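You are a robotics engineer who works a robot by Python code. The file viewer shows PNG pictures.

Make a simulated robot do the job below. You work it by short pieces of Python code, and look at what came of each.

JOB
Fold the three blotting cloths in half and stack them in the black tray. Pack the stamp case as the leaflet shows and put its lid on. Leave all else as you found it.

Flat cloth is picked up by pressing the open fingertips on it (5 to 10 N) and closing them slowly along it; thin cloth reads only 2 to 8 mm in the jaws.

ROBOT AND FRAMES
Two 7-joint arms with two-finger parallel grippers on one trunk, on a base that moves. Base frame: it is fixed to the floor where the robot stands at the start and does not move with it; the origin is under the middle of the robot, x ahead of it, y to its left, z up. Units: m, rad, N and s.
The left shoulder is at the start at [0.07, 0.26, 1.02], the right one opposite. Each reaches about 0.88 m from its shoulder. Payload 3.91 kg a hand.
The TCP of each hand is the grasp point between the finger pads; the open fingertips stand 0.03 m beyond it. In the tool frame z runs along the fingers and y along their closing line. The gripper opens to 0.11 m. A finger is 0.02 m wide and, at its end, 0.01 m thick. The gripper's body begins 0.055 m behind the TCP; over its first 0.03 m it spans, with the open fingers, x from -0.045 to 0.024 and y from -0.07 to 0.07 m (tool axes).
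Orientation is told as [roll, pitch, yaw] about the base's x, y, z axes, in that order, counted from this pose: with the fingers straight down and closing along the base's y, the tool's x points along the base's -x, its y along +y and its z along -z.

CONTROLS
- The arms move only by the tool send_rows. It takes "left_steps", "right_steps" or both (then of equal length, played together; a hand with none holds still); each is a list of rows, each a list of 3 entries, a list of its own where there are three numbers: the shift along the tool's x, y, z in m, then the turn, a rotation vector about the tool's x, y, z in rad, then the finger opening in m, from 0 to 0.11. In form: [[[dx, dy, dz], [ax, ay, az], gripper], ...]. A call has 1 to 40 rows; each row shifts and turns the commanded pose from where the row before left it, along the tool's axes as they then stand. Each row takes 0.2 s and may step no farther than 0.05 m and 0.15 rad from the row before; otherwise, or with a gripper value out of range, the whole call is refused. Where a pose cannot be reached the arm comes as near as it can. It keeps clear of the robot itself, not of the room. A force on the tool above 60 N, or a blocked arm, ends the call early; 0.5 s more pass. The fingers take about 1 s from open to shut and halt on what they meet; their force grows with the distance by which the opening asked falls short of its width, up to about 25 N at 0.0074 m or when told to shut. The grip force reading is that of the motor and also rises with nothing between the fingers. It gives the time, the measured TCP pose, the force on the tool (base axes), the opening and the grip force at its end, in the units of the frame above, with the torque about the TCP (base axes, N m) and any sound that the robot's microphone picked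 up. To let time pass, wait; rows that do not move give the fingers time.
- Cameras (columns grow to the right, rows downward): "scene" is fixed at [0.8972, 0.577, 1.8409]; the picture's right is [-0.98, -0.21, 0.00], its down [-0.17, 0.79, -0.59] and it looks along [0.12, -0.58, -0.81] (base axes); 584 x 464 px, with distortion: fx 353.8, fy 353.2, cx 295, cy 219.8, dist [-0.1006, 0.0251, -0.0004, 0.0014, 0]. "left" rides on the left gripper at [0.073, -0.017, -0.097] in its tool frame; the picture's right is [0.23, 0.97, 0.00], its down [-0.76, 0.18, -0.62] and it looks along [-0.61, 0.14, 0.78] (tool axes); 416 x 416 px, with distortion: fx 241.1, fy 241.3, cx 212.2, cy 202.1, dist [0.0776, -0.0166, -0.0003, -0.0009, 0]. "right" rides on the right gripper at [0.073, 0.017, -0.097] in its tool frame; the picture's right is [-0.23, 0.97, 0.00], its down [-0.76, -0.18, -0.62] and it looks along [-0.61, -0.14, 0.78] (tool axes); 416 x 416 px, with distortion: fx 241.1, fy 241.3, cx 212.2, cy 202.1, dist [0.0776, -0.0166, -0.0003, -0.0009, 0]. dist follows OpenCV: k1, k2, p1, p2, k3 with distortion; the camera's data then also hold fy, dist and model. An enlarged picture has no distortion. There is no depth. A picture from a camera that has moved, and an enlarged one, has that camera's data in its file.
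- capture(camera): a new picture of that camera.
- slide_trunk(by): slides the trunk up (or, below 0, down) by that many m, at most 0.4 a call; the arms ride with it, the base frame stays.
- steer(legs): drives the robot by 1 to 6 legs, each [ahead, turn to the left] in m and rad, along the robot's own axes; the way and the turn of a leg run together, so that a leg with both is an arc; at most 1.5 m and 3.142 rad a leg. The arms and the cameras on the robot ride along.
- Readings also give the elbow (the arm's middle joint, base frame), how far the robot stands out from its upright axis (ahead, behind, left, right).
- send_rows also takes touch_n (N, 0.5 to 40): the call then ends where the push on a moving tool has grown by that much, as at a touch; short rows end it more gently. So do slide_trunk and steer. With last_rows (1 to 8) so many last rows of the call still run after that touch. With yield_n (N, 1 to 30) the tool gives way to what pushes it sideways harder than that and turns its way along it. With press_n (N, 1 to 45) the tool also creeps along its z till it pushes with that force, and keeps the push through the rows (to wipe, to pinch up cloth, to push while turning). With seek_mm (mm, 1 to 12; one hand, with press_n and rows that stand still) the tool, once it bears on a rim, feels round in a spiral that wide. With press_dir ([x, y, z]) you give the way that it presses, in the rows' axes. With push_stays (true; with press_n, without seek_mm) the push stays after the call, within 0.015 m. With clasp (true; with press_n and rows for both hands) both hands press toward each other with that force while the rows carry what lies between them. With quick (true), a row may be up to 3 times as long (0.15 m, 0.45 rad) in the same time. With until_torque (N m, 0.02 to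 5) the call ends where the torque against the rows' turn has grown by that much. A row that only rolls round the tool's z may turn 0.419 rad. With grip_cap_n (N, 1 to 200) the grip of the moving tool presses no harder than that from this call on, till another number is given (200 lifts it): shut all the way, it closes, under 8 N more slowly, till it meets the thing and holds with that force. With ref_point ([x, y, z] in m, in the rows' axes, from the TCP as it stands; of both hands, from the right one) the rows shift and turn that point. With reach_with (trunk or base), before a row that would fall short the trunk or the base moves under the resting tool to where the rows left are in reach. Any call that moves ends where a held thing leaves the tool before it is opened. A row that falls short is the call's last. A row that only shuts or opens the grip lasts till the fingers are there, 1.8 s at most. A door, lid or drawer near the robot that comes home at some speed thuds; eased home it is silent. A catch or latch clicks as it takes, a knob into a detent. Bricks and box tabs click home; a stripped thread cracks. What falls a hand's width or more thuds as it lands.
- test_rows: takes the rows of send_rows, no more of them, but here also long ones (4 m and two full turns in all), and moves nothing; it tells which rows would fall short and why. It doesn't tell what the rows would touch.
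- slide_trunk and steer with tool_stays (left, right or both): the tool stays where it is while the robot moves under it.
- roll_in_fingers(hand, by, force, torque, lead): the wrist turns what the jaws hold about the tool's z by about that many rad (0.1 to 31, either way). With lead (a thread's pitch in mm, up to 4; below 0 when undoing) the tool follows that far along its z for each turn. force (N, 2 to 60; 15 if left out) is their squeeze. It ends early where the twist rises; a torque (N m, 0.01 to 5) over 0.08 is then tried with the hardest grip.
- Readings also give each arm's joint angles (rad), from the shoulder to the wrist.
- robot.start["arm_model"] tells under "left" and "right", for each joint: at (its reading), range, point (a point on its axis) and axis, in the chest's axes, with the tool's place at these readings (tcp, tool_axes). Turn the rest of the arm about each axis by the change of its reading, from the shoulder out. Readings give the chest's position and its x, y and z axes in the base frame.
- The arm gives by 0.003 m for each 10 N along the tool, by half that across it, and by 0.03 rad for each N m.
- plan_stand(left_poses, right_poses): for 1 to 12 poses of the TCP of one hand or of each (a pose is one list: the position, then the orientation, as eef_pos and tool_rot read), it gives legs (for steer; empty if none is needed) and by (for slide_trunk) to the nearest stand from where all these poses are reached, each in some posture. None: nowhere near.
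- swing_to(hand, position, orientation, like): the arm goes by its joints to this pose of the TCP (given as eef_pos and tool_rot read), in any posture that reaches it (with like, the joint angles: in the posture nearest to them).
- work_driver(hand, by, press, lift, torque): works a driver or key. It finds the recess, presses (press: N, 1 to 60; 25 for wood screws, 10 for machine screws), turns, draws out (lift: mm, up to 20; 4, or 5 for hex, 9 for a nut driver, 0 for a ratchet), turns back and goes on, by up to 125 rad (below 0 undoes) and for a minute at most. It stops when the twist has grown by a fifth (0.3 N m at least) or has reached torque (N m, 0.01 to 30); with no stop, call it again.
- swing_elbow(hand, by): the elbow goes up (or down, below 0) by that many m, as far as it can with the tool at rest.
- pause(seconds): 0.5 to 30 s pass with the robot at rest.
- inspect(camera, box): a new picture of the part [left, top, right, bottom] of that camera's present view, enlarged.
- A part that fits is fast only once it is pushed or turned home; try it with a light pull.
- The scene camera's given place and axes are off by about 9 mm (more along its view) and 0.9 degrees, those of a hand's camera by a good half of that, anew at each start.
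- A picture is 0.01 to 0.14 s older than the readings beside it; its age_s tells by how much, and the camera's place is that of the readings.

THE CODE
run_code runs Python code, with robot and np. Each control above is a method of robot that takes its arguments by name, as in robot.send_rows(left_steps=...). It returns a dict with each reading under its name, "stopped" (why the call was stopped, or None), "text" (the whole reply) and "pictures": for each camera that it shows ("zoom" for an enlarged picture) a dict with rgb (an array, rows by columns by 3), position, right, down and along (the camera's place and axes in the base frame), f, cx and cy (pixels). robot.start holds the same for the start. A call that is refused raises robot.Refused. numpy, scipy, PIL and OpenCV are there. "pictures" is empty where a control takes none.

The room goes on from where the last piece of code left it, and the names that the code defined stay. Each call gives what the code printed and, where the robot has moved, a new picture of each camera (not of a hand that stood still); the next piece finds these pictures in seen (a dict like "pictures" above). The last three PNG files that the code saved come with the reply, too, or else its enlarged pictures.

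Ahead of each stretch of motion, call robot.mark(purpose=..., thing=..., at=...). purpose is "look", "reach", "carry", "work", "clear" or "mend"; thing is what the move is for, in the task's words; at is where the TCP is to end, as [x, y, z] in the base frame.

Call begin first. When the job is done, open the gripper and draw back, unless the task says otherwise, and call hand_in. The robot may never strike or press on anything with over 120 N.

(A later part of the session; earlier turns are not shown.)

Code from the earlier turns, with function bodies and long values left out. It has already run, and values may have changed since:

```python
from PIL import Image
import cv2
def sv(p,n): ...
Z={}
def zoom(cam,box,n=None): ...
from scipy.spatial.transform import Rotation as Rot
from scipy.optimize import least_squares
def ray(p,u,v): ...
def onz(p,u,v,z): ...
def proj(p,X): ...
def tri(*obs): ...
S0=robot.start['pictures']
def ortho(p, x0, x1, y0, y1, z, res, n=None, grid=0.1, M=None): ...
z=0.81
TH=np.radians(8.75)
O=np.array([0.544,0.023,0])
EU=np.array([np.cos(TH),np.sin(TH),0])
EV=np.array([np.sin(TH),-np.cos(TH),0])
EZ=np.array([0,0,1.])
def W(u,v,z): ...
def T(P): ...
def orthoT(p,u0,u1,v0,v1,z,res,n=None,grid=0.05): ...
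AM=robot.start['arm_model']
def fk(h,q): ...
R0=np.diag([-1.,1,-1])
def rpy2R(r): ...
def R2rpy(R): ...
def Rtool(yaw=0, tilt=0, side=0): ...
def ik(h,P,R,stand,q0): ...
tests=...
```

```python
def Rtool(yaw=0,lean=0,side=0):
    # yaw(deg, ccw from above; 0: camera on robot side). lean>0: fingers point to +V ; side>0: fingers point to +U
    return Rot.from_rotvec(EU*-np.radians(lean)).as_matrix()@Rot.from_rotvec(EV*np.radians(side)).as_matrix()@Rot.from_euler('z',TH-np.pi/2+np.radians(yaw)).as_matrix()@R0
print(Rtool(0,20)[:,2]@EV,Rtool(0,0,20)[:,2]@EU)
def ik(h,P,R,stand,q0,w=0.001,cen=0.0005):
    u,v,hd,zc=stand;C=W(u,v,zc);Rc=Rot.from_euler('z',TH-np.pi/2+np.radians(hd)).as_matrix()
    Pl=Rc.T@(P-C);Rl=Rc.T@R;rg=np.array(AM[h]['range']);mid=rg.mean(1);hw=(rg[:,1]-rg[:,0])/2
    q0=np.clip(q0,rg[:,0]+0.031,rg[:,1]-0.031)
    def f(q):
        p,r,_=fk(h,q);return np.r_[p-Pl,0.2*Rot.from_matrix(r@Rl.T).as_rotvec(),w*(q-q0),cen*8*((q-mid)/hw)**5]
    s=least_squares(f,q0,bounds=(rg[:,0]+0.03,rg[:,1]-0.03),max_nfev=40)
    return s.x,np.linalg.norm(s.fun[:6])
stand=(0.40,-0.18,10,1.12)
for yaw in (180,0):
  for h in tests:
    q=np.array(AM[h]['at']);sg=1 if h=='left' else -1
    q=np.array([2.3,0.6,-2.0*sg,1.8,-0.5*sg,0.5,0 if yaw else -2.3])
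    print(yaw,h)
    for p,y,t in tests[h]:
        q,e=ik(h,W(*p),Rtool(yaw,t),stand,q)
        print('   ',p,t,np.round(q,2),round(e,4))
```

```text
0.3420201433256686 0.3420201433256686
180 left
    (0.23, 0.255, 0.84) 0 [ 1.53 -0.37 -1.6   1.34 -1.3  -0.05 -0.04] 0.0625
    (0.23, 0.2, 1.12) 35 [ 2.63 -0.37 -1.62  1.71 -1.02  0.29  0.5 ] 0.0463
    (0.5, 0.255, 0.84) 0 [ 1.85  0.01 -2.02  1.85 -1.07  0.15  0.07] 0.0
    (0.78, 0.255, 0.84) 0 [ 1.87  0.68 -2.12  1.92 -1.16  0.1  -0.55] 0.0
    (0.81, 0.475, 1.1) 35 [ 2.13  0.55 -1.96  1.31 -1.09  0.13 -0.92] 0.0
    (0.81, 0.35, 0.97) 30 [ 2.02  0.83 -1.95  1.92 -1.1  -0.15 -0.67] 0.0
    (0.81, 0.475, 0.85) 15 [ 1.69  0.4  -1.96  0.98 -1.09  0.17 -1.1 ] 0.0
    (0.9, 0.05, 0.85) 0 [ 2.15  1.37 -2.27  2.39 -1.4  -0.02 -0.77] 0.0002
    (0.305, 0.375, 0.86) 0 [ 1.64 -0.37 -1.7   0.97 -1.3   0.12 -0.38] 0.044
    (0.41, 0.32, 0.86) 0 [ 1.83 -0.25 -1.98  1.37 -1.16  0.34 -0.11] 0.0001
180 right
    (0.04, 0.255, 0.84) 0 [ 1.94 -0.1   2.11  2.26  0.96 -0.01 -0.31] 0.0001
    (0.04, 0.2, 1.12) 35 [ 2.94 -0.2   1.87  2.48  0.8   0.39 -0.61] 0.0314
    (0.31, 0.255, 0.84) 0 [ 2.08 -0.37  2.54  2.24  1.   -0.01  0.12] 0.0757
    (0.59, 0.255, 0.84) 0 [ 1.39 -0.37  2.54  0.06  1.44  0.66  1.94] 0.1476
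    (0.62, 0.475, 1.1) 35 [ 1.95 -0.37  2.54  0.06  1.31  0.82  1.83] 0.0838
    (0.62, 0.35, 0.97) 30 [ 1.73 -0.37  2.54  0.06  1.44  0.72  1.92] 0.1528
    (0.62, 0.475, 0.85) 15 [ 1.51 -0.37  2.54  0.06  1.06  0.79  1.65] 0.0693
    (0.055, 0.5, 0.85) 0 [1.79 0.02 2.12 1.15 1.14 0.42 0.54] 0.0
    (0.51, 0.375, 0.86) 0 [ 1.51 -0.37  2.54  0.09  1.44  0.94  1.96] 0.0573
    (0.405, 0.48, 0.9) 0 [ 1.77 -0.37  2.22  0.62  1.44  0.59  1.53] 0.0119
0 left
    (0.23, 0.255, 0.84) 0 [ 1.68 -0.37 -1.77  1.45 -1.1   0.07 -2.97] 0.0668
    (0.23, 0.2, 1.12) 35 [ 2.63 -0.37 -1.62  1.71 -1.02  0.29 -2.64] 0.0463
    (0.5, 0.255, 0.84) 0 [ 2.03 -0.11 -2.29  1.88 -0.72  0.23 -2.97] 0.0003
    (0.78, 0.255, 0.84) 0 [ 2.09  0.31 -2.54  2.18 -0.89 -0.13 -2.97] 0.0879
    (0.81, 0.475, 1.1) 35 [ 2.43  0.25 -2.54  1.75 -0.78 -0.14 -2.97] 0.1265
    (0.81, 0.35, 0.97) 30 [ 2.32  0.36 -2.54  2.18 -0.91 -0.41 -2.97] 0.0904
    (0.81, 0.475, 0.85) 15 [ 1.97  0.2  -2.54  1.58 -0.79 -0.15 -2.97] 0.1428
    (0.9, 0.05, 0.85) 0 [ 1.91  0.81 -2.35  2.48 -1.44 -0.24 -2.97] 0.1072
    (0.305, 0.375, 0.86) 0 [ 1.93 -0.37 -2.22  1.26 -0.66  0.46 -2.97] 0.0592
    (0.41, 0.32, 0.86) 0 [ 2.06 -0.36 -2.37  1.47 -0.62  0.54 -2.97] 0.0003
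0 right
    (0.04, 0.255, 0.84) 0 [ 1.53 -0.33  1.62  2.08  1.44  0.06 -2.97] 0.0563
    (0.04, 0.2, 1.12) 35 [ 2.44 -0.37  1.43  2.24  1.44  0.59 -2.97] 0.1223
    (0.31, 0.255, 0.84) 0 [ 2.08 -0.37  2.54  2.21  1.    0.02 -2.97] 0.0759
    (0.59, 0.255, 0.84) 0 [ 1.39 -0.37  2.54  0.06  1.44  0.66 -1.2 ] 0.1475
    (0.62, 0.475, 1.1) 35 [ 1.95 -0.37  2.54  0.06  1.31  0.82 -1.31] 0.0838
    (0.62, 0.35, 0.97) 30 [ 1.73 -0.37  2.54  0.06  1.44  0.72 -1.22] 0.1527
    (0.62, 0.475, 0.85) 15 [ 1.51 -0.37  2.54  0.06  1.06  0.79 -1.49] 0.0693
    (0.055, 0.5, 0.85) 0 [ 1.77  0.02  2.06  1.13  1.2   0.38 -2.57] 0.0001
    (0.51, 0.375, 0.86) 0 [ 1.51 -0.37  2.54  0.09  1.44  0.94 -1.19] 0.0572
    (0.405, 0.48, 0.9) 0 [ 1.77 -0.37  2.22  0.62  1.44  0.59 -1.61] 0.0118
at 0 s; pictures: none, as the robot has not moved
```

View /workdir/runs/start0/rb2.png

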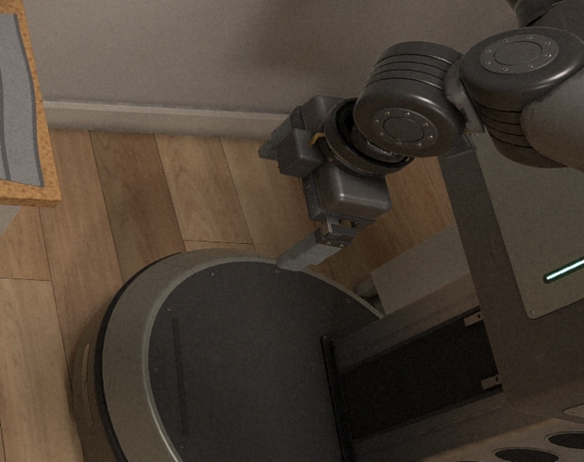

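```python
def fkb(h,Q):
    m=AM[h];N=len(Q);R=np.tile(np.eye(3),(N,1,1));t=np.zeros((N,3));pts=[];axs=[]
    for i in range(7):
        a=np.array(m['axis'][i]);a=a/np.linalg.norm(a);p=np.array(m['point'][i])
        pts.append(R@p+t);axs.append(R@a)
        K=np.array([[0,-a[2],a[1]],[a[2],0,-a[0]],[-a[1],a[0],0]]);d=(Q[:,i]-m['at'][i])[:,None,None]
        Ri=np.eye(3)+np.sin(d)*K+(1-np.cos(d))*(K@K)
        t=np.einsum('nij,nj->ni',R,p-Ri@p)+t;R=R@Ri
    return R@np.array(m['tcp'])+t,R@np.array(m['tool_axes']).T,np.stack(pts,1),np.stack(axs,1)
def ikb(h,P,Rt,Q,it=60,mar=0.04,freeyaw=False):
    rg=np.array(AM[h]['range']);lo=rg[:,0]+mar;hi=rg[:,1]-mar;Q=np.clip(Q,lo,hi)
    for k in range(it):
        p,R,pts,axs=fkb(h,Q)
        if freeyaw: er=np.cross(R[:,:,2],Rt[...,:,2])
        else: er=Rot.from_matrix(Rt@R.transpose(0,2,1)).as_rotvec()
        e=np.concatenate([P-p,0.25*er],1)
        Jw=axs
        if freeyaw: zz=R[:,:,2][:,None,:];Jw=axs-zz*(axs*zz).sum(2,keepdims=True)
        J=np.concatenate([np.cross(axs,p[:,None]-pts),0.25*Jw],2).transpose(0,2,1)
        g=np.einsum('nij,ni->nj',J,e)
        act=~(((Q<=lo+1e-6)&(g<0))|((Q>=hi-1e-6)&(g>0)))
        J=J*act[:,None,:]
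        dq=np.einsum('nij,ni->nj',J,np.linalg.solve(J@J.transpose(0,2,1)+3e-4*np.eye(6),e[...,None])[...,0])
        dq/=np.maximum(1,np.abs(dq).max(1,keepdims=True)/0.3)
        Q=np.clip(Q+dq,lo,hi)
    p,R,pts,axs=fkb(h,Q)
    ang=np.arccos(np.clip((R[:,:,2]*Rt[...,:,2]).sum(-1),-1,1)) if freeyaw else Rot.from_matrix(Rt@R.transpose(0,2,1)).magnitude()
    return Q,np.linalg.norm(P-p,axis=1)+0.25*ang,pts
rng=np.random.default_rng(0)
xs=np.arange(0.25,0.86,0.05);ys=np.arange(0.3,-0.71,-0.05)
for dz,lean in [(-0.18,0),(-0.3,0),(-0.45,0),(-0.3,25),(-0.02,35)]:
    G=np.array([[x,y,dz] for x in xs[::-1] for y in ys]);ns=12
    rg=np.array(AM['right']['range']);Q=rng.uniform(rg[:,0],rg[:,1],(len(G)*ns,7));Q[:,2]=rng.uniform(0.3,2.5,len(Q));Q[:,0]=rng.uniform(.5,2.9,len(Q))
    Rt=Rot.from_euler('y',-np.radians(lean)).as_matrix()@R0
    Q,e,pts=ikb('right',np.repeat(G,ns,0),Rt,Q,freeyaw=True,mar=0.08)
    ok=(e<0.002).reshape(len(xs),len(ys),ns).sum(2)
    print('dz',dz,'lean',lean);print('     ',' '.join('%3d'%round(y*100) for y in ys))
    for x,r in zip(xs[::-1],ok):print('%.2f '%x,' '.join('%3s'%(k if k else '.') for k in r))
```

```text
dz -0.18 lean 0
       30  25  20  15  10   5   0  -5 -10 -15 -20 -25 -30 -35 -40 -45 -50 -55 -60 -65 -70
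0.85    .   .   .   .   .   .   .   .   .   .   .   .   .   .   .   .   .   .   .   .   .
0.80    .   .   .   .   .   .   .   .   .   .   .   .   .   .   .   .   .   .   .   .   .
0.75    .   .   .   .   .   .   .   .   .   3   .   1   2   2   .   .   .   .   .   .   .
0.70    .   .   .   .   .   .   .   1   4   3   1  10  10   4   2   4   2   .   .   .   .
0.65    .   .   .   .   .   .   .   1   1   .   .   8   7   7   7   5   6   3   4   .   .
0.60    .   .   .   .   .   .   2   .   1   1   .   2   9   8   7   6   6   7   7   2   .
0.55    .   .   .   .   .   .   4   2   2   .   1   .   5   7   8   7   9   9   8   5   4
0.50    .   .   .   .   .   1   3   1   .   .   .   2   1   8   8   6   8  11   3   7   6
0.45    .   .   .   .   .   1   .   .   .   1   2   .   1   7   8   6   9   8   4   8   7
0.40    .   .   .   .   .   2   1   .   .   2   .   1   2   8   6   8  11   7   8   9   6
0.35    .   .   .   .   .   1   .   1   .   .   .   .   .   .   6   9   9   9   8  10   7
0.30    .   .   .   .   1   .   3   .   .   .   .   .   .   .   .   .   9   6   7   8   5
0.25    .   .   .   .   .   .   1   .   .   .   .   .   .   .   .   .   .   9   7   9  10
dz -0.3 lean 0
       30  25  20  15  10   5   0  -5 -10 -15 -20 -25 -30 -35 -40 -45 -50 -55 -60 -65 -70
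0.85    .   .   .   .   .   .   .   .   .   .   .   .   .   .   .   .   .   .   .   .   .
0.80    .   .   .   .   .   .   .   .   .   .   .   .   .   .   .   .   .   .   .   .   .
0.75    .   .   .   .   .   .   .   .   .   .   1   5   3   .   .   .   .   .   .   .   .
0.70    .   .   .   .   .   .   .   1   .   2   7   6  11  11   4   3   1   .   .   .   .
0.65    .   .   .   .   .   .   .   1   1   .   2   9   6   6   6   5   9   2   1   .   .
0.60    .   .   .   .   .   .   1   .   .   1   1   1   7   6   7  10   8   8  11   2   .
0.55    .   .   .   .   .   6   1   1   2   2   1   1   8   4   7   7   6  10   8  10   3
0.50    .   .   .   .   1   .   .   .   2   3   .   1   1   6   8   9   9   6  11   9   9
0.45    .   .   .   .   1   .   1   .   .   1   .   1   2   9   9   7  11  11   8   9   8
0.40    .   .   .   .   1   .   3   .   .   .   1   2   1   7   7  10   6   6   8  10   8
0.35    .   .   .   .   1   .   .   2   .   .   .   .   .   9   8   9  10  11   9   6  10
0.30    .   .   .   .   .   .   .   .   .   .   .   .   .   .   .   7  10   8   8  11   9
0.25    .   .   .   .   .   .   .   .   .   .   .   .   .   .   .   .   7   8  10   7   7
dz -0.45 lean 0
       30  25  20  15  10   5   0  -5 -10 -15 -20 -25 -30 -35 -40 -45 -50 -55 -60 -65 -70
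0.85    .   .   .   .   .   .   .   .   .   .   .   .   .   .   .   .   .   .   .   .   .
0.80    .   .   .   .   .   .   .   .   .   .   .   .   .   .   .   .   .   .   .   .   .
0.75    .   .   .   .   .   .   .   .   .   .   .   .   .   .   .   .   .   .   .   .   .
0.70    .   .   .   .   .   .   .   .   .   2   4   3   2   3   .   .   .   .   .   .   .
0.65    .   .   .   .   .   .   6   1  10   7  10   6   9   9  11   1   3   .   .   .   .
0.60    .   .   .   .   .   .   3   2   2   4   2   4   6  10  10   9  10   7   5   .   .
0.55    .   .   .   .   .   2   2   2   2   .   .   1   7   6   7   8   8   6   6   2   .
0.50    .   .   .   .   .   4   4   5   .   .   1   .   6   4   8  10  11   8   9   9   2
0.45    .   .   .   .   .   1   2   1   .   1   1   .   .   4   6   8   7  10   8   7  10
0.40    .   .   .   .   1   .   1   .   .   .   .   .   .   4   7   6   5   5   6   9   9
0.35    .   .   .   .   .   1   .   1   1   1   .   .   .   5   6   6   6   2   6  10  10
0.30    .   .   .   .   .   .   .   .   .   .   1   1   .   5   8   6   7   4   2   7   8
0.25    .   .   .   .   .   .   1   1   .   .   .   1   5   5   6   7   5   8   6   6   8
dz -0.3 lean 25
       30  25  20  15  10   5   0  -5 -10 -15 -20 -25 -30 -35 -40 -45 -50 -55 -60 -65 -70
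0.85    .   .   .   .   .   .   .   .   .   .   .   .   .   .   .   .   .   .   .   .   .
0.80    .   .   .   .   .   .   .   .   1   8   8   8   6   7   3   2   .   .   .   .   .
0.75    .   .   .   .   .   .   2   5   2   4   6  10   9   9   8   8  10   5   .   .   .
0.70    .   .   .   .   .   5   2   5   1   3   3   2   6  11   9   8  10  10  12   6   .
0.65    .   .   .   .   .   5   3   3   3   2   4   3   8   8   9  10   9   7   9   9   2
0.60    .   .   .   .   3   3   3   2   1   2   1   3   3   9  12  10   7   9  11   8   8
0.55    .   .   .   .   3   3   5   .   1   4   .   1   2   6   5   4   5   8  10   9   8
0.50    .   .   .   .   1   .   .   .   .   .   1   .   .   3   6   7   4   5   5  11  10
0.45    .   .   .   .   .   .   .   .   1   .   2   .   5   8   4   7  11   6   5   8   7
0.40    .   .   .   .   .   .   .   .   .   .   .   .   .   .   5   5   9   7   7   5   9
0.35    .   .   .   .   .   .   .   .   .   .   .   .   .   .   .   3   5   9   9   9  11
0.30    .   .   .   .   .   .   .   .   .   .   .   .   .   .   .   .  11   8  10  10   8
0.25    .   .   .   .   .   .   .   .   .   .   .   .   .   .   .   .   .  10  10   9  11
dz -0.02 lean 35
       30  25  20  15  10   5   0  -5 -10 -15 -20 -25 -30 -35 -40 -45 -50 -55 -60 -65 -70
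0.85    .   .   .   .   .   .   .   .   .   .   1   4   2   5   .   .   .   .   .   .   .
0.80    .   .   .   .   .   .   4   2   8  12  10   9  10  11   9   5   6   .   .   .   .
0.75    .   .   .   .   .   .   5   2   5   2   4   7  10   8  10   8   8  10   2   .   .
0.70    .   .   .   .   .   1   1   2   .   1   1   1  10   4   8   7   8   8  11   4   .
0.65    .   .   .   .   .   1   .   1   1   .   2   .   7   9   5   7  11   5   5   9   4
0.60    .   .   .   .   1   1   1   .   2   .   1   1   1   7   7   7   7  10   9   8   7
0.55    .   .   .   .   3   4   1   .   2   2   1   1   1  10   7   8   7   9   8   6   5
0.50    .   .   .   .   3   .   1   .   .   1   1   1   .   9   6   6   5   6   6   9   6
0.45    .   .   .   .   1   .   .   1   1   2   .   .   .   7   8   8   6   7   6   6   5
0.40    .   .   .   .   .   .   3   .   .   .   .   .   .   .   .   6   9   8   5   7   7
0.35    .   .   .   .   .   .   .   .   .   .   .   .   .   .   .   .   5   9   5   7   5
0.30    .   .   .   .   .   .   .   .   .   .   .   .   .   .   .   .   .   6   9   7   4
0.25    .   .   .   .   .   .   .   .   .   .   .   .   .   .   .   .   .   6   6   6   3
at 0 s; pictures: none, as the robot has not moved
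```

```python
qs=np.array([2.5,0.0,2.2,1.8,0.5,0.7,0.0])
for dz,lean in [(-0.05,0),(-0.18,0),(-0.3,0),(-0.45,0),(-0.18,25),(-0.3,25),(-0.02,35)]:
    G=np.array([[x,y,dz] for x in xs[::-1] for y in ys]);ns=8
    Q=qs+rng.normal(0,0.3,(len(G)*ns,7))
    Rt=Rot.from_euler('y',-np.radians(lean)).as_matrix()@R0
    Q,e,pts=ikb('right',np.repeat(G,ns,0),Rt,Q,freeyaw=True,mar=0.06)
    ok=(e<0.002).reshape(len(xs),len(ys),ns).sum(2)
    print('dz',dz,'lean',lean);print('     ',' '.join('%3d'%round(y*100) for y in ys))
    for x,r in zip(xs[::-1],ok):print('%.2f '%x,' '.join('%3s'%(k if k else '.') for k in r))
    i=np.argmin(np.linalg.norm(G[:,:2]-[0.6,-0.1],axis=1));print(np.round(np.c_[Q,e,pts[:,3]][i*ns:i*ns+3],2))
```

```text
8   8   8
0.40    .   .   .   .   .   .   .   .   .   .   .   .   .   8   8   8   8   8   8   8   8
0.35    .   .   .   .   .   .   .   .   .   .   .   .   .   .   8   8   8   8   8   8   8
0.30    .   .   .   .   .   .   .   .   .   .   .   .   .   .   .   8   8   8   8   8   8
0.25    .   .   .   .   .   .   .   .   .   .   .   .   .   .   .   .   8   8   8   8   8
[[ 1.91 -0.34  2.51  0.76  1.41  0.83 -0.08  0.07  0.42 -0.15  0.1 ]
 [ 1.91 -0.34  2.51  0.76  1.41  0.83 -0.28  0.07  0.42 -0.15  0.1 ]
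 [ 1.91 -0.34  2.51  0.76  1.41  0.83 -0.25  0.07  0.42 -0.15  0.1 ]]
dz -0.3 lean 0
       30  25  20  15  10   5   0  -5 -10 -15 -20 -25 -30 -35 -40 -45 -50 -55 -60 -65 -70
0.85    .   .   .   .   .   .   .   .   .   .   .   .   .   .   .   .   .   .   .   .   .
0.80    .   .   .   .   .   .   .   .   .   .   .   .   .   .   .   .   .   .   .   .   .
0.75    .   .   .   .   .   .   .   .   .   .   .   .   .   .   .   .   .   .   .   .   .
0.70    .   .   .   .   .   .   .   .   .   8   8   8   8   8   .   .   .   .   .   .   .
0.65    .   .   .   .   .   .   .   .   .   .   8   8   8   8   8   8   8   .   .   .   .
0.60    .   .   .   .   .   .   .   .   .   .   .   8   8   8   8   8   8   8   8   .   .
0.55    .   .   .   .   .   .   .   .   .   .   .   .   8   8   8   8   8   8   8   8   .
0.50    .   .   .   .   .   .   .   .   .   .   .   .   8   8   8   8   8   8   8   8   8
0.45    .   .   .   .   .   .   .   .   .   .   .   .   8   8   8   8   8   8   8   8   8
0.40    .   .   .   .   .   .   .   .   .   .   .   .   .   8   8   8   8   8   8   8   8
0.35    .   .   .   .   .   .   .   .   .   .   .   .   8   8   8   8   8   8   8   8   8
0.30    .   .   .   .   .   .   .   .   .   .   .   .   .   .   .   8   8   8   8   8   8
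0.25    .   .   .   .   .   .   .   .   .   .   .   .   .   .   .   .   8   8   8   8   8
[[ 1.6  -0.34  2.26  0.47  1.41  0.65 -0.71  0.07  0.43 -0.16 -0.01]
 [ 1.6  -0.34  2.26  0.47  1.41  0.65 -0.69  0.07  0.43 -0.16 -0.01]
 [ 1.6  -0.34  2.26  0.47  1.41  0.65 -0.52  0.07  0.43 -0.16 -0.01]]
dz -0.45 lean 0
       30  25  20  15  10   5   0  -5 -10 -15 -20 -25 -30 -35 -40 -45 -50 -55 -60 -65 -70
0.85    .   .   .   .   .   .   .   .   .   .   .   .   .   .   .   .   .   .   .   .   .
0.80    .   .   .   .   .   .   .   .   .   .   .   .   .   .   .   .   .   .   .   .   .
0.75    .   .   .   .   .   .   .   .   .   .   .   .   .   .   .   .   .   .   .   .   .
0.70    .   .   .   .   .   .   .   .   .   .   .   .   .   .   .   .   .   .   .   .   .
0.65    .   .   .   .   .   .   .   8   8   8   8   8   8   8   8   .   .   .   .   .   .
0.60    .   .   .   .   .   .   .   .   .   .   .   8   8   8   8   8   8   8   .   .   .
0.55    .   .   .   .   .   .   .   .   .   .   .   .   8   8   8   8   8   8   8   .   .
0.50    .   .   .   .   .   .   .   .   .   .   .   .   8   7   8   8   8   8   8   8   .
0.45    .   .   .   .   .   .   .   .   .   .   .   .   8   8   8   8   8   8   8   8   8
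0.40    .   .   .   .   .   .   .   .   .   .   .   .   8   8   8   8   8   8   8   8   8
0.35    .   .   .   .   .   .   .   .   .   .   .   .   8   8   8   8   8   8   8   8   8
0.30    .   .   .   .   .   .   .   .   .   .   .   .   8   8   8   8   8   8   8   8   8
0.25    .   .   .   .   .   .   .   .   .   .   .   .   8   8   8   8   8   8   8   8   8
[[ 1.23 -0.33  1.32  0.09  1.32 -0.16  0.2   0.03  0.42 -0.16 -0.11]
 [ 1.23 -0.33  1.32  0.09  1.32 -0.16 -0.47  0.03  0.42 -0.16 -0.11]
 [ 1.23 -0.33  1.32  0.09  1.32 -0.16  0.32  0.03  0.42 -0.16 -0.11]]
dz -0.18 lean 25
       30  25  20  15  10   5   0  -5 -10 -15 -20 -25 -30 -35 -40 -45 -50 -55 -60 -65 -70
0.85    .   .   .   .   .   .   .   .   .   .   .   .   .   .   .   .   .   .   .   .   .
0.80    .   .   .   .   .   .   .   .   8   8   8   8   8   8   8   .   .   .   .   .   .
0.75    .   .   .   .   .   .   .   .   .   .   .   8   8   8   8   8   8   .   .   .   .
0.70    .   .   .   .   .   .   .   .   .   .   .   8   8   8   8   8   8   8   8   .   .
0.65    .   .   .   .   .   .   .   .   .   .   .   .   8   8   8   8   8   8   8   8   .
0.60    .   .   .   .   .   .   .   .   .   .   .   .   8   8   8   8   8   8   8   8   8
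0.55    .   .   .   .   .   .   .   .   .   .   .   .   8   8   8   8   8   8   8   8   8
0.50    .   .   .   .   .   .   .   .   .   .   .   .   8   8   8   8   8   8   8   8   8
0.45    .   .   .   .   .   .   .   .   .   .   .   .   8   8   8   8   8   8   8   8   8
0.40    .   .   .   .   .   .   .   .   .   .   .   .   .   .   .   8   8   8   8   8   8
0.35    .   .   .   .   .   .   .   .   .   .   .   .   .   .   .   .   8   8   8   8   8
0.30    .   .   .   .   .   .   .   .   .   .   .   .   .   .   .   .   .   8   8   8   8
0.25    .   .   .   .   .   .   .   .   .   .   .   .   .   .   .   .   .   8   8   8   8
[[ 2.1  -0.34  2.51  1.38  1.06  0.29 -0.92  0.17  0.39 -0.15  0.16]
 [ 2.1  -0.34  2.51  1.38  1.06  0.29 -0.92  0.17  0.39 -0.15  0.16]
 [ 2.1  -0.34  2.51  1.38  1.06  0.29 -0.66  0.17  0.39 -0.15  0.16]]
dz -0.3 lean 25
       30  25  20  15  10   5   0  -5 -10 -15 -20 -25 -30 -35 -40 -45 -50 -55 -60 -65 -70
0.85    .   .   .   .   .   .   .   .   .   .   .   .   .   .   .   .   .   .   .   .   .
0.80    .   .   .   .   .   .   .   .   .   8   8   8   8   8   .   1   .   .   .   .   .
0.75    .   .   .   .   .   .   .   .   .   .   8   8   8   8   8   8   8   .   .   .   .
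0.70    .   .   .   .   .   .   .   .   .   .   .   7   8   8   8   8   8   8   8   .   .
0.65    .   .   .   .   .   .   .   .   .   .   .   .   8   8   8   8   8   8   8   8   .
0.60    .   .   .   .   .   .   .   .   .   .   .   .   8   8   8   8   8   8   8   8   8
0.55    .   .   .   .   .   .   .   .   .   .   .   .   8   8   8   8   8   8   8   8   8
0.50    .   .   .   .   .   .   .   .   .   .   .   .   8   8   8   8   8   8   8   8   8
0.45    .   .   .   .   .   .   .   .   .   .   .   .   8   8   8   8   8   8   8   8   8
0.40    .   .   .   .   .   .   .   .   .   .   .   .   .   .   8   8   8   8   8   8   8
0.35    .   .   .   .   .   .   .   .   .   .   .   .   .   .   .   8   8   8   8   8   8
0.30    .   .   .   .   .   .   .   .   .   .   .   .   .   .   .   .   8   8   8   8   8
0.25    .   .   .   .   .   .   .   .   .   .   .   .   .   .   .   .   .   8   8   8   8
[[ 1.86 -0.34  2.51  1.39  0.94  0.04 -0.73  0.17  0.42 -0.15  0.08]
 [ 1.86 -0.34  2.51  1.39  0.94  0.04 -0.98  0.17  0.42 -0.15  0.08]
 [ 1.86 -0.34  2.51  1.39  0.94  0.04 -0.94  0.17  0.42 -0.15  0.08]]
dz -0.02 lean 35
       30  25  20  15  10   5   0  -5 -10 -15 -20 -25 -30 -35 -40 -45 -50 -55 -60 -65 -70
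0.85    .   .   .   .   .   .   .   .   .   .   .   .   .   .   .   .   .   .   .   .   .
0.80    .   .   .   .   .   .   .   .   8   8   8   8   8   8   8   .   .   .   .   .   .
0.75    .   .   .   .   .   .   .   .   .   .   .   8   8   8   8   8   8   8   .   .   .
0.70    .   .   .   .   .   .   .   .   .   .   .   .   8   8   8   8   8   8   8   .   .
0.65    .   .   .   .   .   .   .   .   .   .   .   .   8   8   8   8   8   8   8   8   .
0.60    .   .   .   .   .   .   .   .   .   .   .   .   8   8   8   8   8   8   8   8   8
0.55    .   .   .   .   .   .   .   .   .   .   .   .   8   8   8   8   8   8   8   8   8
0.50    .   .   .   .   .   .   .   .   .   .   .   .   .   8   8   8   8   8   8   8   8
0.45    .   .   .   .   .   .   .   .   .   .   .   .   3   8   8   8   8   8   8   8   8
0.40    .   .   .   .   .   .   .   .   .   .   .   .   .   .   .   8   8   8   8   8   8
0.35    .   .   .   .   .   .   .   .   .   .   .   .   .   .   .   .   8   8   8   8   8
0.30    .   .   .   .   .   .   .   .   .   .   .   .   .   .   .   .   8   8   8   8   8
0.25    .   .   .   .   .   .   .   .   .   .   .   .   .   .   .   .   .   8   8   8   8
[[ 2.41 -0.34  2.51  1.32  1.16  0.46 -0.68  0.17  0.33 -0.15  0.25]
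 [ 2.41 -0.34  2.51  1.32  1.16  0.46 -0.71  0.17  0.33 -0.15  0.25]
 [ 2.41 -0.34  2.51  1.32  1.16  0.46 -0.67  0.17  0.33 -0.15  0.25]]
at 0 s; pictures: none, as the robot has not moved
```

```python
qs=np.array([2.0,0.5,-2.0,1.8,-0.8,0.3,0.0])
xs=np.arange(0.3,0.86,0.05);ys=np.arange(0.3,-0.61,-0.05)
for dz,lean in [(-0.18,0),(-0.3,0),(-0.3,25),(-0.02,35)]:
    G=np.array([[x,y,dz] for x in xs[::-1] for y in ys]);ns=4
    Q=qs+rng.normal(0,0.3,(len(G)*ns,7))
    Rt=Rot.from_euler('y',-np.radians(lean)).as_matrix()@R0
    Q,e,pts=ikb('right',np.repeat(G,ns,0),Rt,Q,freeyaw=True,mar=0.06)
    ok=(e<0.002).reshape(len(xs),len(ys),ns).sum(2)
    print('dz',dz,'lean',lean);print('     ',''.join('%3d'%round(y*100) for y in ys))
    for x,r in zip(xs[::-1],ok):print('%.2f '%x,''.join('%3s'%(k if k else '.') for k in r))
    i=np.argmin(np.linalg.norm(G[:,:2]-[0.6,-0.1],axis=1));print(np.round(np.c_[Q,e,pts[:,3]][i*ns:i*ns+2],2))
```

```text
dz -0.18 lean 0
       30 25 20 15 10  5  0 -5-10-15-20-25-30-35-40-45-50-55-60
0.85    .  .  .  .  .  .  .  .  .  .  .  .  .  .  .  .  .  .  .
0.80    .  .  .  .  .  .  .  .  .  .  .  .  .  .  .  .  .  .  .
0.75    .  .  .  .  .  .  .  .  .  .  .  .  .  .  .  .  .  .  .
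0.70    .  .  .  .  .  .  .  .  .  .  4  4  4  .  .  .  .  .  .
0.65    .  .  .  .  .  .  4  4  4  4  4  4  4  4  4  4  4  .  .
0.60    .  .  .  .  .  4  4  4  4  4  4  4  4  4  4  4  4  4  .
0.55    .  .  .  .  .  4  4  4  4  4  4  4  4  4  4  4  4  4  4
0.50    .  .  .  .  4  4  4  4  4  4  4  4  4  4  4  4  4  4  4
0.45    .  .  .  .  4  4  4  4  4  4  4  4  4  4  4  4  4  4  4
0.40    .  .  .  .  4  4  4  4  4  4  4  4  4  4  4  4  4  .  .
0.35    .  .  .  .  4  4  4  4  4  4  .  .  .  .  4  4  .  .  .
0.30    .  .  .  .  4  4  4  4  .  .  .  .  .  .  .  .  .  .  .
[[ 1.95  0.09 -2.04  1.29 -1.26  0.48  0.    0.    0.43 -0.27  0.13]
 [ 1.9   0.11 -1.93  1.26 -1.36  0.41 -0.29  0.    0.43 -0.27  0.11]]
dz -0.3 lean 0
       30 25 20 15 10  5  0 -5-10-15-20-25-30-35-40-45-50-55-60
0.85    .  .  .  .  .  .  .  .  .  .  .  .  .  .  .  .  .  .  .
0.80    .  .  .  .  .  .  .  .  .  .  .  .  .  .  .  .  .  .  .
0.75    .  .  .  .  .  .  .  .  .  .  .  .  .  .  .  .  .  .  .
0.70    .  .  .  .  .  .  .  .  .  4  4  4  4  4  .  .  .  .  .
0.65    .  .  .  .  .  .  4  4  4  4  4  4  4  4  4  4  4  .  .
0.60    .  .  .  .  .  4  4  4  4  4  4  4  4  4  4  4  4  4  4
0.55    .  .  .  .  .  4  4  4  4  4  4  4  4  4  4  4  4  4  4
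0.50    .  .  .  .  4  4  4  4  4  4  4  4  4  4  4  4  4  4  4
0.45    .  .  .  .  4  4  4  4  4  4  4  4  4  4  4  4  4  4  4
0.40    .  .  .  .  4  4  4  4  4  4  4  4  4  4  4  4  4  4  4
0.35    .  .  .  .  4  4  4  4  4  4  4  4  4  4  4  4  4  4  4
0.30    .  .  .  .  .  4  4  4  4  .  .  .  .  .  .  4  4  2  4
[[ 1.84  0.03 -2.32  1.32 -0.9   0.43  0.23  0.    0.44 -0.25  0.08]
 [ 1.79  0.06 -2.2   1.29 -1.02  0.37 -0.54  0.    0.44 -0.26  0.06]]
dz -0.3 lean 25
       30 25 20 15 10  5  0 -5-10-15-20-25-30-35-40-45-50-55-60
0.85    .  .  .  .  .  .  .  .  .  .  .  .  .  .  .  .  .  .  .
0.80    .  .  .  .  .  .  .  .  .  4  4  4  4  4  4  .  .  .  .
0.75    .  .  .  .  .  .  .  4  4  4  4  4  4  4  4  4  4  4  .
0.70    .  .  .  .  .  4  4  4  4  4  4  4  4  4  4  4  4  4  4
0.65    .  .  .  .  4  4  4  4  4  4  4  4  4  4  4  4  4  4  4
0.60    .  .  .  .  4  4  4  4  4  4  4  4  4  4  4  4  4  4  4
0.55    .  .  .  .  4  4  4  4  4  4  4  4  4  4  4  4  4  4  4
0.50    .  .  .  .  4  4  4  4  4  4  4  4  4  4  4  4  4  4  4
0.45    .  .  .  .  .  4  4  4  4  4  4  4  4  4  4  4  4  4  4
0.40    .  .  .  .  .  4  4  4  4  4  .  .  .  .  4  4  4  4  4
0.35    .  .  .  .  .  .  .  4  .  .  .  .  .  .  .  4  4  4  4
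0.30    .  .  .  .  .  .  .  .  .  .  .  .  .  .  .  .  4  4  4
[[ 1.74  0.19 -2.07  1.66 -1.05 -0.31  0.18  0.    0.44 -0.3   0.05]
 [ 1.71  0.21 -2.    1.65 -1.1  -0.33  0.21  0.    0.44 -0.31  0.04]]
dz -0.02 lean 35
       30 25 20 15 10  5  0 -5-10-15-20-25-30-35-40-45-50-55-60
0.85    .  .  .  .  .  .  .  .  .  .  .  .  .  .  .  .  .  .  .
0.80    .  .  .  .  .  .  .  .  4  4  4  4  4  4  4  4  .  .  .
0.75    .  .  .  .  .  .  4  4  4  4  4  4  4  4  4  4  4  4  .
0.70    .  .  .  .  .  4  4  4  4  4  4  4  4  4  4  4  4  4  4
0.65    .  .  .  .  .  4  4  4  4  4  4  4  4  4  4  4  4  4  4
0.60    .  .  .  .  4  4  4  4  4  4  4  4  4  4  4  4  4  4  4
0.55    .  .  .  .  4  4  4  4  4  4  4  4  4  4  4  4  4  4  4
0.50    .  .  .  .  4  4  4  4  4  4  4  4  4  4  4  4  4  4  4
0.45    .  .  .  .  4  4  4  4  4  4  4  4  4  4  4  4  .  .  .
0.40    .  .  .  .  4  4  4  4  4  .  .  .  .  .  .  .  .  1  .
0.35    .  .  .  .  4  4  4  4  .  .  .  .  .  .  .  .  1  .  .
0.30    .  .  .  .  4  4  4  .  .  .  .  .  .  .  .  .  .  .  .
[[ 2.42  0.15 -2.18  1.78 -0.97  0.12 -0.37  0.    0.33 -0.29  0.27]
 [ 2.33  0.2  -2.02  1.76 -1.13  0.07  0.23  0.    0.35 -0.31  0.25]]
at 0 s; pictures: none, as the robot has not moved
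```

```python
def orthoW(p,z,n):
    xs=np.arange(2.0,-0.3,-0.004);ys=np.arange(1.5,-0.7,-0.004)
    Y,X=np.meshgrid(ys,xs);P=np.stack([X.ravel(),Y.ravel(),np.full(X.size,z)],1)
    uv=proj(p,P).astype(np.float32);bad=((P-p['position'])@p['along'])<0.55*np.linalg.norm(P-p['position'],axis=1);uv[bad]=-100
    im=np.ascontiguousarray(cv2.remap(p['rgb'],uv[:,0].reshape(X.shape),uv[:,1].reshape(X.shape),cv2.INTER_CUBIC))
    return im
im=orthoW(S0['left'],0,'x')
def simlegs(x,y,h,legs,n=12):
    out=[]
    for a,t in legs:
        for k in range(n):
            h+=t/n/2;x+=a/n*np.cos(h);y+=a/n*np.sin(h);h+=t/n/2;out.append((x,y,h))
    return np.array(out)
def hdW(d): return TH-np.pi/2+np.radians(d)
goal=np.r_[W(0.40,-0.20,0)[:2],hdW(-18)]
def mk(v):
    t2=goal[2]-v[0]; return [[0.08,v[0]],[v[1],0],[v[2],t2]]
s=least_squares(lambda v:simlegs(0,0,0,mk(v))[-1,:2]-goal[:2],[0.8,0.6,0.55])
def mk(v):
    t2=goal[2]-v[0]; return [[0.08,v[0]],[v[1],0],[0.58,t2]]
s=least_squares(lambda v:simlegs(0,0,0,mk(v))[-1,:2]-goal[:2],[0.8,0.6]);legs=mk(s.x);print(legs)
path=simlegs(0,0,0,legs)
for x,y,h in path: cv2.circle(im,(int((1.5-y)/0.004),int((2-x)/0.004)),70,(0,255,0),1)
Image.fromarray(im).save('o.png')
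print(path[23],T(np.c_[path[:,:2],path[:,0]*0])[12::2,:2])
print('min dist leg',np.min(np.linalg.norm(path[:,:2]-[0.57,-0.005],axis=1)))
def pose(P,R): return [*map(float,P),*map(float,R2rpy(R))]
for (ur,ul,v,z,l) in [(0.04,0.235,0.255,0.84,0),(0.62,0.82,0.475,0.86,20)]:
    r=robot.plan_stand(left_poses=[pose(W(ul,v,z),Rtool(180,l))],right_poses=[pose(W(ur,v,z),Rtool(180,l))]);print(r['text'])
```

```text
[[0.08, np.float64(0.7905422163481146)], [np.float64(0.633933073358159), 0], [0.58, np.float64(-2.5227814989524866)]]
[0.5179 0.4806 0.7905] [[-0.4231 -0.1102]
 [-0.3382 -0.1731]
 [-0.2533 -0.236 ]
 [-0.1684 -0.2989]
 [-0.0835 -0.3619]
 [ 0.0014 -0.4248]
 [ 0.0854 -0.4808]
 [ 0.1793 -0.5015]
 [ 0.2735 -0.4821]
 [ 0.3515 -0.426 ]
 [ 0.3998 -0.3429]
 [ 0.41   -0.2473]]
min dist leg 0.3787176875652559
legs: [[0.0, -0.321], [0.2372, 0.0], [0.0, -0.202]]
by: 0.2
legs: [[0.0, 0.166], [0.9124, 0.0], [0.0, -1.213]]
by: 0.0
at 0 s; pictures: scene, o.png
```

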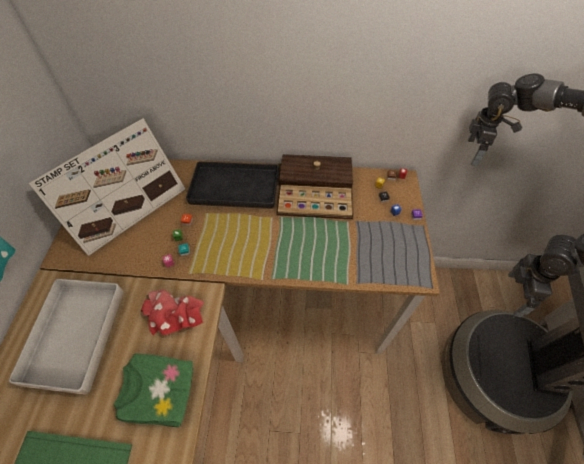

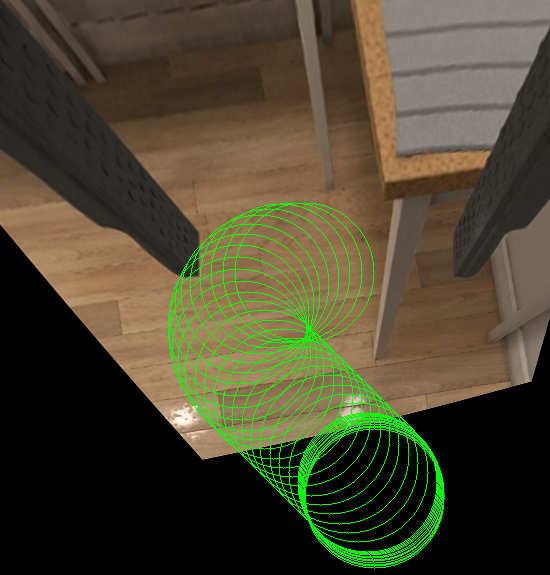

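```python
DB=[];ST={}
def upd(r,show=True):
    for k,v in r.items():
        if k not in('pictures','text'): ST[k]=v
    for c,p in r.get('pictures',{}).items():
        if c in('left','right'):
            p['tcp']=np.array(r[c+'_eef_pos']);p['R']=rpy2R(r[c+'_tool_rot']);p['cam']=c;p['w']=r[c+'_width'];p['t']=r['time']
    if show: stat(r)
    return r
def stat(r):
    print('t=%.1f'%r['time'],'stopped:',r['stopped'])
    for h in('left','right'):
        if h+'_eef_pos' in r:
            print(' ',h,T(r[h+'_eef_pos']),'rot',np.round(np.degrees(r[h+'_tool_rot']),1),'F',r[h+'_contact_force'],'w',r[h+'_width'],'g',r[h+'_gripper_force'],'q',np.round(r[h+'_joint angles'],2))
    if 'robot x, y, heading' in r:
        x,y,hh=r['robot x, y, heading'];print('  base',T([x,y,0])[:2],'hd %.1f'%np.degrees(hh-hdW(0)),'chest z',r['chest position'][2])
upd(robot.start,False)
robot.mark(purpose='reach',thing='grey blotting cloth',at=[float(a) for a in W(0.235,0.255,0.84)])
r=upd(robot.slide_trunk(by=0.12))
r=upd(robot.steer(legs=[[float(a) for a in l] for l in legs[:2]]));print(r['text'])
```

```text
t=2.1 stopped: None
  left [-0.1534 -0.0602  1.0895] rot [0.1 0.1 0.1] F [0.1, 0.1, 0.1] w 0.11 g 0.1 q [ 2.69  0.05 -2.25  2.11 -0.51  0.71 -2.66]
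  right [-0.1131  0.4284  1.1687] rot [-0.1  0.   0. ] F [-0.1, -0.1, -0.5] w 0.11 g 0.1 q [2.72 0.   2.56 1.68 0.46 1.05 3.01]
  base [-0.5421 -0.0624] hd 81.4 chest z 1.1397
t=7.9 stopped: None
  left [ 0.3245 -0.7305  1.0906] rot [ 0.1  0.  44.9] F [-0.2, 0.0, 0.2] w 0.11 g 0.1 q [ 2.69  0.05 -2.25  2.11 -0.51  0.71 -2.66]
  right [ 0.698  -0.4122  1.1693] rot [-0.1  0.1 44.8] F [0.1, 0.1, -0.2] w 0.11 g 0.0 q [2.71 0.   2.56 1.68 0.46 1.05 3.01]
  base [ 0.0501 -0.4612] hd 125.9 chest z 1.1398
time: 7.9
left_eef_pos: [0.7536, 0.7944, 1.0906]
left_tool_rot: [0.002, 0.0, 0.784]
left_contact_force: [-0.2, 0.0, 0.2]
left_torque: [-0.01, -0.01, 0.0]
left_width: 0.11
left_gripper_force: 0.1
left_joint angles: [2.691, 0.052, -2.248, 2.107, -0.508, 0.712, -2.656]
left_elbow: [0.524, 0.842, 1.473]
right_eef_pos: [1.1712, 0.5366, 1.1693]
right_tool_rot: [-0.002, 0.002, 0.782]
right_contact_force: [0.1, 0.1, -0.2]
right_torque: [-0.01, 0.01, 0.0]
right_width: 0.11
right_gripper_force: 0.0
right_joint angles: [2.714, 0.005, 2.56, 1.676, 0.463, 1.054, 3.009]
right_elbow: [0.899, 0.461, 1.473]
trunk travel left (down, up): [-0.65, 0.29]
robot x, y, heading: [0.5234, 0.4865, 0.78]
stands out: [0.54, 0.28, 0.34, 0.49]
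chest position: [0.5245, 0.4821, 1.1398]
chest axes: [[0.7093, 0.7049, 0.0006], [-0.7049, 0.7093, 0.0001], [-0.0004, -0.0005, 1.0]]
at 8 s; pictures: scene, right, left
```

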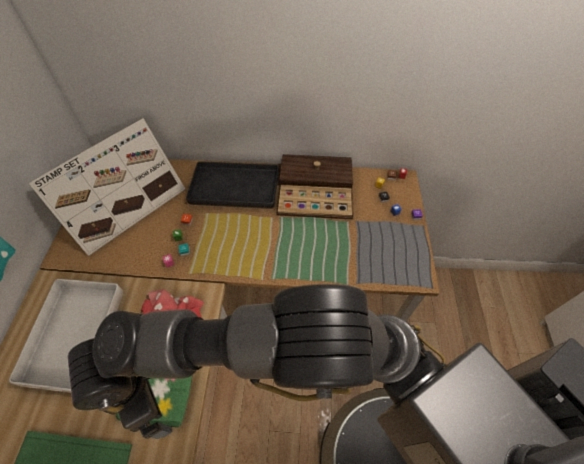

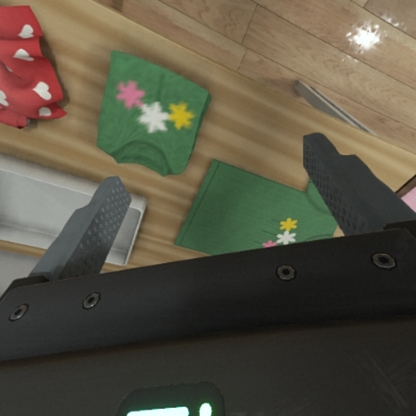

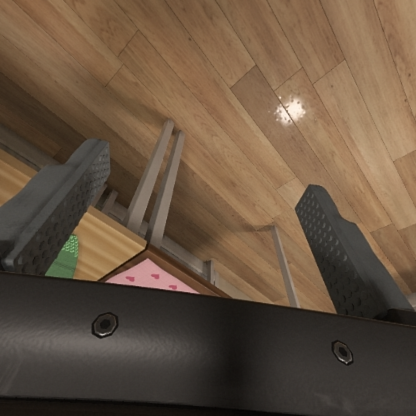

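```python
def toChest(P,R,stand):
    u,v,hd,zc=stand;Rc=Rot.from_euler('z',hdW(hd)).as_matrix();return Rc.T@(P-W(u,v,zc)),Rc.T@R
def iks(h,P,R,stand,n=16,q0=None):
    Pl,Rl=toChest(P,R,stand)
    if q0 is None:q0=np.array([2.0,0.4,-2.0,1.7,-0.9,0.3,0.8])
    Q,e,pts=ikb(h,Pl,Rl,q0+rng.normal(0,0.3,(n,7)),mar=0.03)
    rg=np.array(AM[h]['range']);m=np.minimum(Q-rg[:,0],rg[:,1]-Q).min(1)
    i=np.argmax(np.where(e<0.001,m,-1-e));return Q[i],e[i],m[i],Pl
YW={'left':270,'right':90}
zc=1.14
for nm,hd,ur,ul,v,z,l in [('grey pre',-18,.025,.245,.24,1.02,0),('grey',-18,.025,.245,.24,.84,0),('grey up',-18,.025,.245,.24,1.12,15),
   ('tray hi',18,.61,.83,.47,1.12,20),('tray mid',18,.61,.83,.35,.96,10),('tray end',18,.61,.83,.46,.85,15),('tray end',18,.61,.83,.46,.85,25),
   ('green',0,.3,.52,.245,.84,0),('green',10,.3,.52,.245,.84,0),('green',18,.3,.52,.245,.84,0),('green up',18,.3,.52,.30,1.12,0),('green up',10,.3,.52,.3,1.12,0),('yellow',18,.575,.795,.245,.84,0),('yellow up',18,.575,.795,.3,1.12,10)]:
    for h,u in(('left',ul),('right',ur)):
        q,e,m,Pl=iks(h,W(u,v,z),Rtool(YW[h],l),(0.40,-0.2,hd,zc));print(nm,hd,h,np.round(Pl,2),np.round(q,2),'e %.3f m %.2f'%(e,m))
```

```text
grey pre -18 left [ 0.47 -0.01 -0.12] [ 2.17 -0.04 -1.92  1.69 -1.12  0.55  2.07] e 0.000 m 0.35
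grey pre -18 right [ 0.53 -0.22 -0.12] [ 2.24  0.4  -2.22  1.76 -1.11  0.54  0.97] e 0.000 m 0.35
grey -18 left [ 0.47 -0.01 -0.3 ] [ 1.77 -0.08 -2.    1.66 -1.11  0.16  2.04] e 0.000 m 0.32
grey -18 right [ 0.53 -0.22 -0.3 ] [ 1.83  0.44 -2.16  1.73 -1.06  0.15  0.95] e 0.000 m 0.40
grey up -18 left [ 0.47 -0.01 -0.02] [ 2.46 -0.09 -1.93  1.71 -1.15  0.59  2.09] e 0.000 m 0.31
grey up -18 right [ 0.53 -0.22 -0.02] [ 2.47  0.5  -2.18  1.87 -1.06  0.48  1.03] e 0.000 m 0.38
tray hi 18 left [ 0.77  0.2  -0.02] [ 2.03 -0.03 -2.54  0.47 -1.    0.98  0.46] e 0.008 m 0.03
tray hi 18 right [ 0.7  -0.01 -0.02] [ 2.16 -0.37 -2.54  0.68 -1.05  0.89  1.46] e 0.017 m 0.03
tray mid 18 left [ 0.66  0.24 -0.18] [ 1.99  0.37 -2.18  1.34 -1.07  0.37  0.68] e 0.000 m 0.39
tray mid 18 right [ 0.59  0.03 -0.18] [ 1.95 -0.21 -2.01  1.17 -1.25  0.37  1.7 ] e 0.000 m 0.19
tray end 18 left [ 0.76  0.21 -0.29] [ 1.59  0.02 -2.2   0.43 -1.01  0.51  0.32] e 0.000 m 0.37
tray end 18 right [ 0.69 -0.   -0.29] [ 1.67 -0.36 -2.44  0.61 -1.    0.52  1.48] e 0.000 m 0.04
tray end 18 left [ 0.76  0.21 -0.29] [ 1.62  0.27 -1.98  0.9  -0.87  0.11  0.43] e 0.000 m 0.59
tray end 18 right [ 0.69 -0.   -0.29] [ 1.58 -0.25 -1.9   0.68 -1.24 -0.15  1.28] e 0.000 m 0.15
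green 0 left [ 0.44  0.12 -0.3 ] [ 1.86  0.23 -2.14  2.02 -1.    0.05  1.72] e 0.000 m 0.43
green 0 right [ 0.44 -0.1  -0.3 ] [ 1.84  0.18 -2.1   1.98 -1.03  0.06  1.74] e 0.000 m 0.44
green 10 left [ 0.46  0.04 -0.3 ] [ 1.84  0.03 -2.1   1.83 -1.    0.14  1.59] e 0.000 m 0.43
green 10 right [ 0.42 -0.18 -0.3 ] [ 1.84  0.39 -2.13  2.17 -1.06 -0.03  1.87] e 0.000 m 0.35
green 18 left [ 0.46 -0.02 -0.3 ] [ 1.74 -0.09 -1.94  1.64 -1.18  0.14  1.41] e 0.000 m 0.29
green 18 right [ 0.39 -0.23 -0.3 ] [ 1.75  0.61 -1.99  2.3  -1.24 -0.1   1.97] e 0.000 m 0.21
green up 18 left [ 0.51 -0.04 -0.02] [ 2.32 -0.2  -2.01  1.24 -1.26  0.89  1.1 ] e 0.000 m 0.20
green up 18 right [ 0.44 -0.25 -0.02] [ 2.56  0.54 -2.19  2.02 -1.19  0.72  1.67] e 0.000 m 0.28
green up 10 left [ 0.51  0.03 -0.02] [ 2.4  -0.03 -2.12  1.49 -1.07  0.87  1.34] e 0.000 m 0.38
green up 10 right [ 0.48 -0.19 -0.02] [ 2.52  0.35 -2.2   1.88 -1.07  0.76  1.61] e 0.000 m 0.36
yellow 18 left [ 0.55  0.24 -0.3 ] [ 1.82  0.46 -2.16  1.69 -1.07  0.17  0.89] e 0.000 m 0.39
yellow 18 right [ 0.48  0.03 -0.3 ] [ 1.76 -0.12 -1.99  1.56 -1.13  0.19  2.  ] e 0.000 m 0.28
yellow up 18 left [ 0.6   0.22 -0.02] [ 2.35  0.36 -2.2   1.49 -1.18  0.62  0.77] e 0.000 m 0.29
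yellow up 18 right [ 0.53  0.01 -0.02] [ 2.39 -0.15 -2.06  1.41 -1.15  0.73  1.84] e 0.000 m 0.25
at 8 s; pictures: none, as the robot has not moved
```

```python
def chestRT(): return np.array(ST['chest position']),np.array(ST['chest axes']).T
def fl(a): return [float(x) for x in a]
stand1=(0.40,-0.21,-18,1.14)
def preW(h,P,R,stand):
    Pl,Rl=toChest(P,R,stand);C,Rc=chestRT();return C+Rc@Pl,Rc@Rl
Pg=W(.03,.235,1.06);Rg=Rtool(90,0)
q,e,m,Pl=iks('right',Pg,Rg,stand1);print(q,e,m,Pl)
P,R=preW('right',Pg,Rg,stand1);print(P,R2rpy(R))
robot.mark(purpose='reach',thing='grey blotting cloth',at=fl(W(0.025,0.24,0.84)))
try:
    r=upd(robot.swing_to(hand='right',position=fl(P),orientation=fl(R2rpy(R)),like=fl(q)));print(r['text'])
except robot.Refused as ex: print('refused',ex)
```

```text
[ 2.3168  0.3681 -2.2252  1.7059 -1.1397  0.6354  0.9319] 2.688638749420893e-16 0.3263705483559507 [ 0.5376 -0.2144 -0.08  ]
[1.0569 0.709  1.0601] [-0.0006  0.0001  2.6672]
refused it found no way there; nothing moved
at 8 s; pictures: scene
```

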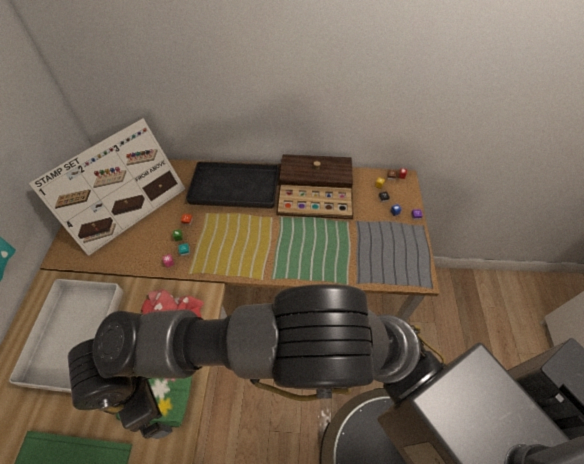

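```python
from scipy.optimize import minimize
q0=np.array(ST['right_joint angles']);q1=q.copy();rg=np.array(AM['right']['range'])
def seg(a,b,n=25):
    s=np.linspace(0,1,n)[:,None];p,R,pts,_=fkb('right',a+(b-a)*s)
    d=p[-1]-p[0];t=np.clip((p-p[0])@d/(d@d+1e-9),0,1);dev=np.linalg.norm(p-p[0]-t[:,None]*d,axis=1).max()
    sink=min(p[0,2],p[-1,2])-p[:,2].min();L=np.linalg.norm(np.diff(p,axis=0),axis=1).sum()
    ang=Rot.from_matrix(R[1:]@R[:-1].transpose(0,2,1)).magnitude().sum()
    return dev,sink,L,ang,p,pts
def cost(qm):
    c=0
    for a,b in((q0,qm),(qm,q1)):
        dev,sink,L,ang,p,pts=seg(a,b)
        c+=L+0.08*ang+50*max(0,dev-0.13)+50*max(0,sink-0.015)+50*max(0,-0.12-p[:,2].min())+50*max(0,p[:,1].max()+0.18)+0.01*np.abs(b-a).sum()
    return c
res=[]
for k in range(14):
    x0=np.array([1.6,0,0,0.5,0,0.5,2.0])+rng.normal(0,[0.3,0.2,1.5,0.3,0.6,0.6,0.3]);x0=np.clip(x0,rg[:,0]+0.12,rg[:,1]-0.12)
    s=minimize(cost,x0,method='SLSQP',bounds=list(zip(rg[:,0]+0.12,rg[:,1]-0.12)),options=dict(maxiter=60));res.append((s.fun,s.x))
res.sort(key=lambda a:a[0])
for f,x in res[:5]:
    print(round(f,3),np.round(x,2),np.round(fk('right',x)[0],2),[np.round(seg(a,b)[:4],2) for a,b in((q0,x),(x,q1))])
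```

```text
6.172 [ 0.03  1.06  0.76  0.49 -1.35  1.89  0.93] [ 0.28 -0.8  -0.09] [array([0.13, 0.02, 0.77, 3.66]), array([0.13, 0.01, 0.96, 3.42])]
6.18 [ 0.03  1.06  0.76  0.49 -1.35  1.89  0.84] [ 0.28 -0.8  -0.09] [array([0.13, 0.02, 0.77, 3.64]), array([0.13, 0.02, 0.96, 3.43])]
6.23 [ 0.06  1.08  0.75  0.45 -1.35  1.89  0.34] [ 0.28 -0.8  -0.09] [array([0.13, 0.02, 0.77, 3.55]), array([0.13, 0.01, 0.96, 3.54])]
6.348 [ 0.13  1.17  0.65  0.27 -1.35  1.89  1.03] [ 0.28 -0.83 -0.07] [array([0.13, 0.02, 0.79, 3.74]), array([0.15, 0.01, 0.97, 3.45])]
7.359 [ 0.86  1.54  0.03  0.15 -1.35  1.89  0.93] [ 0.23 -0.85  0.14] [array([0.13, 0.05, 0.98, 3.81]), array([0.18, 0.  , 0.95, 3.17])]
at 8 s; pictures: none, as the robot has not moved
```

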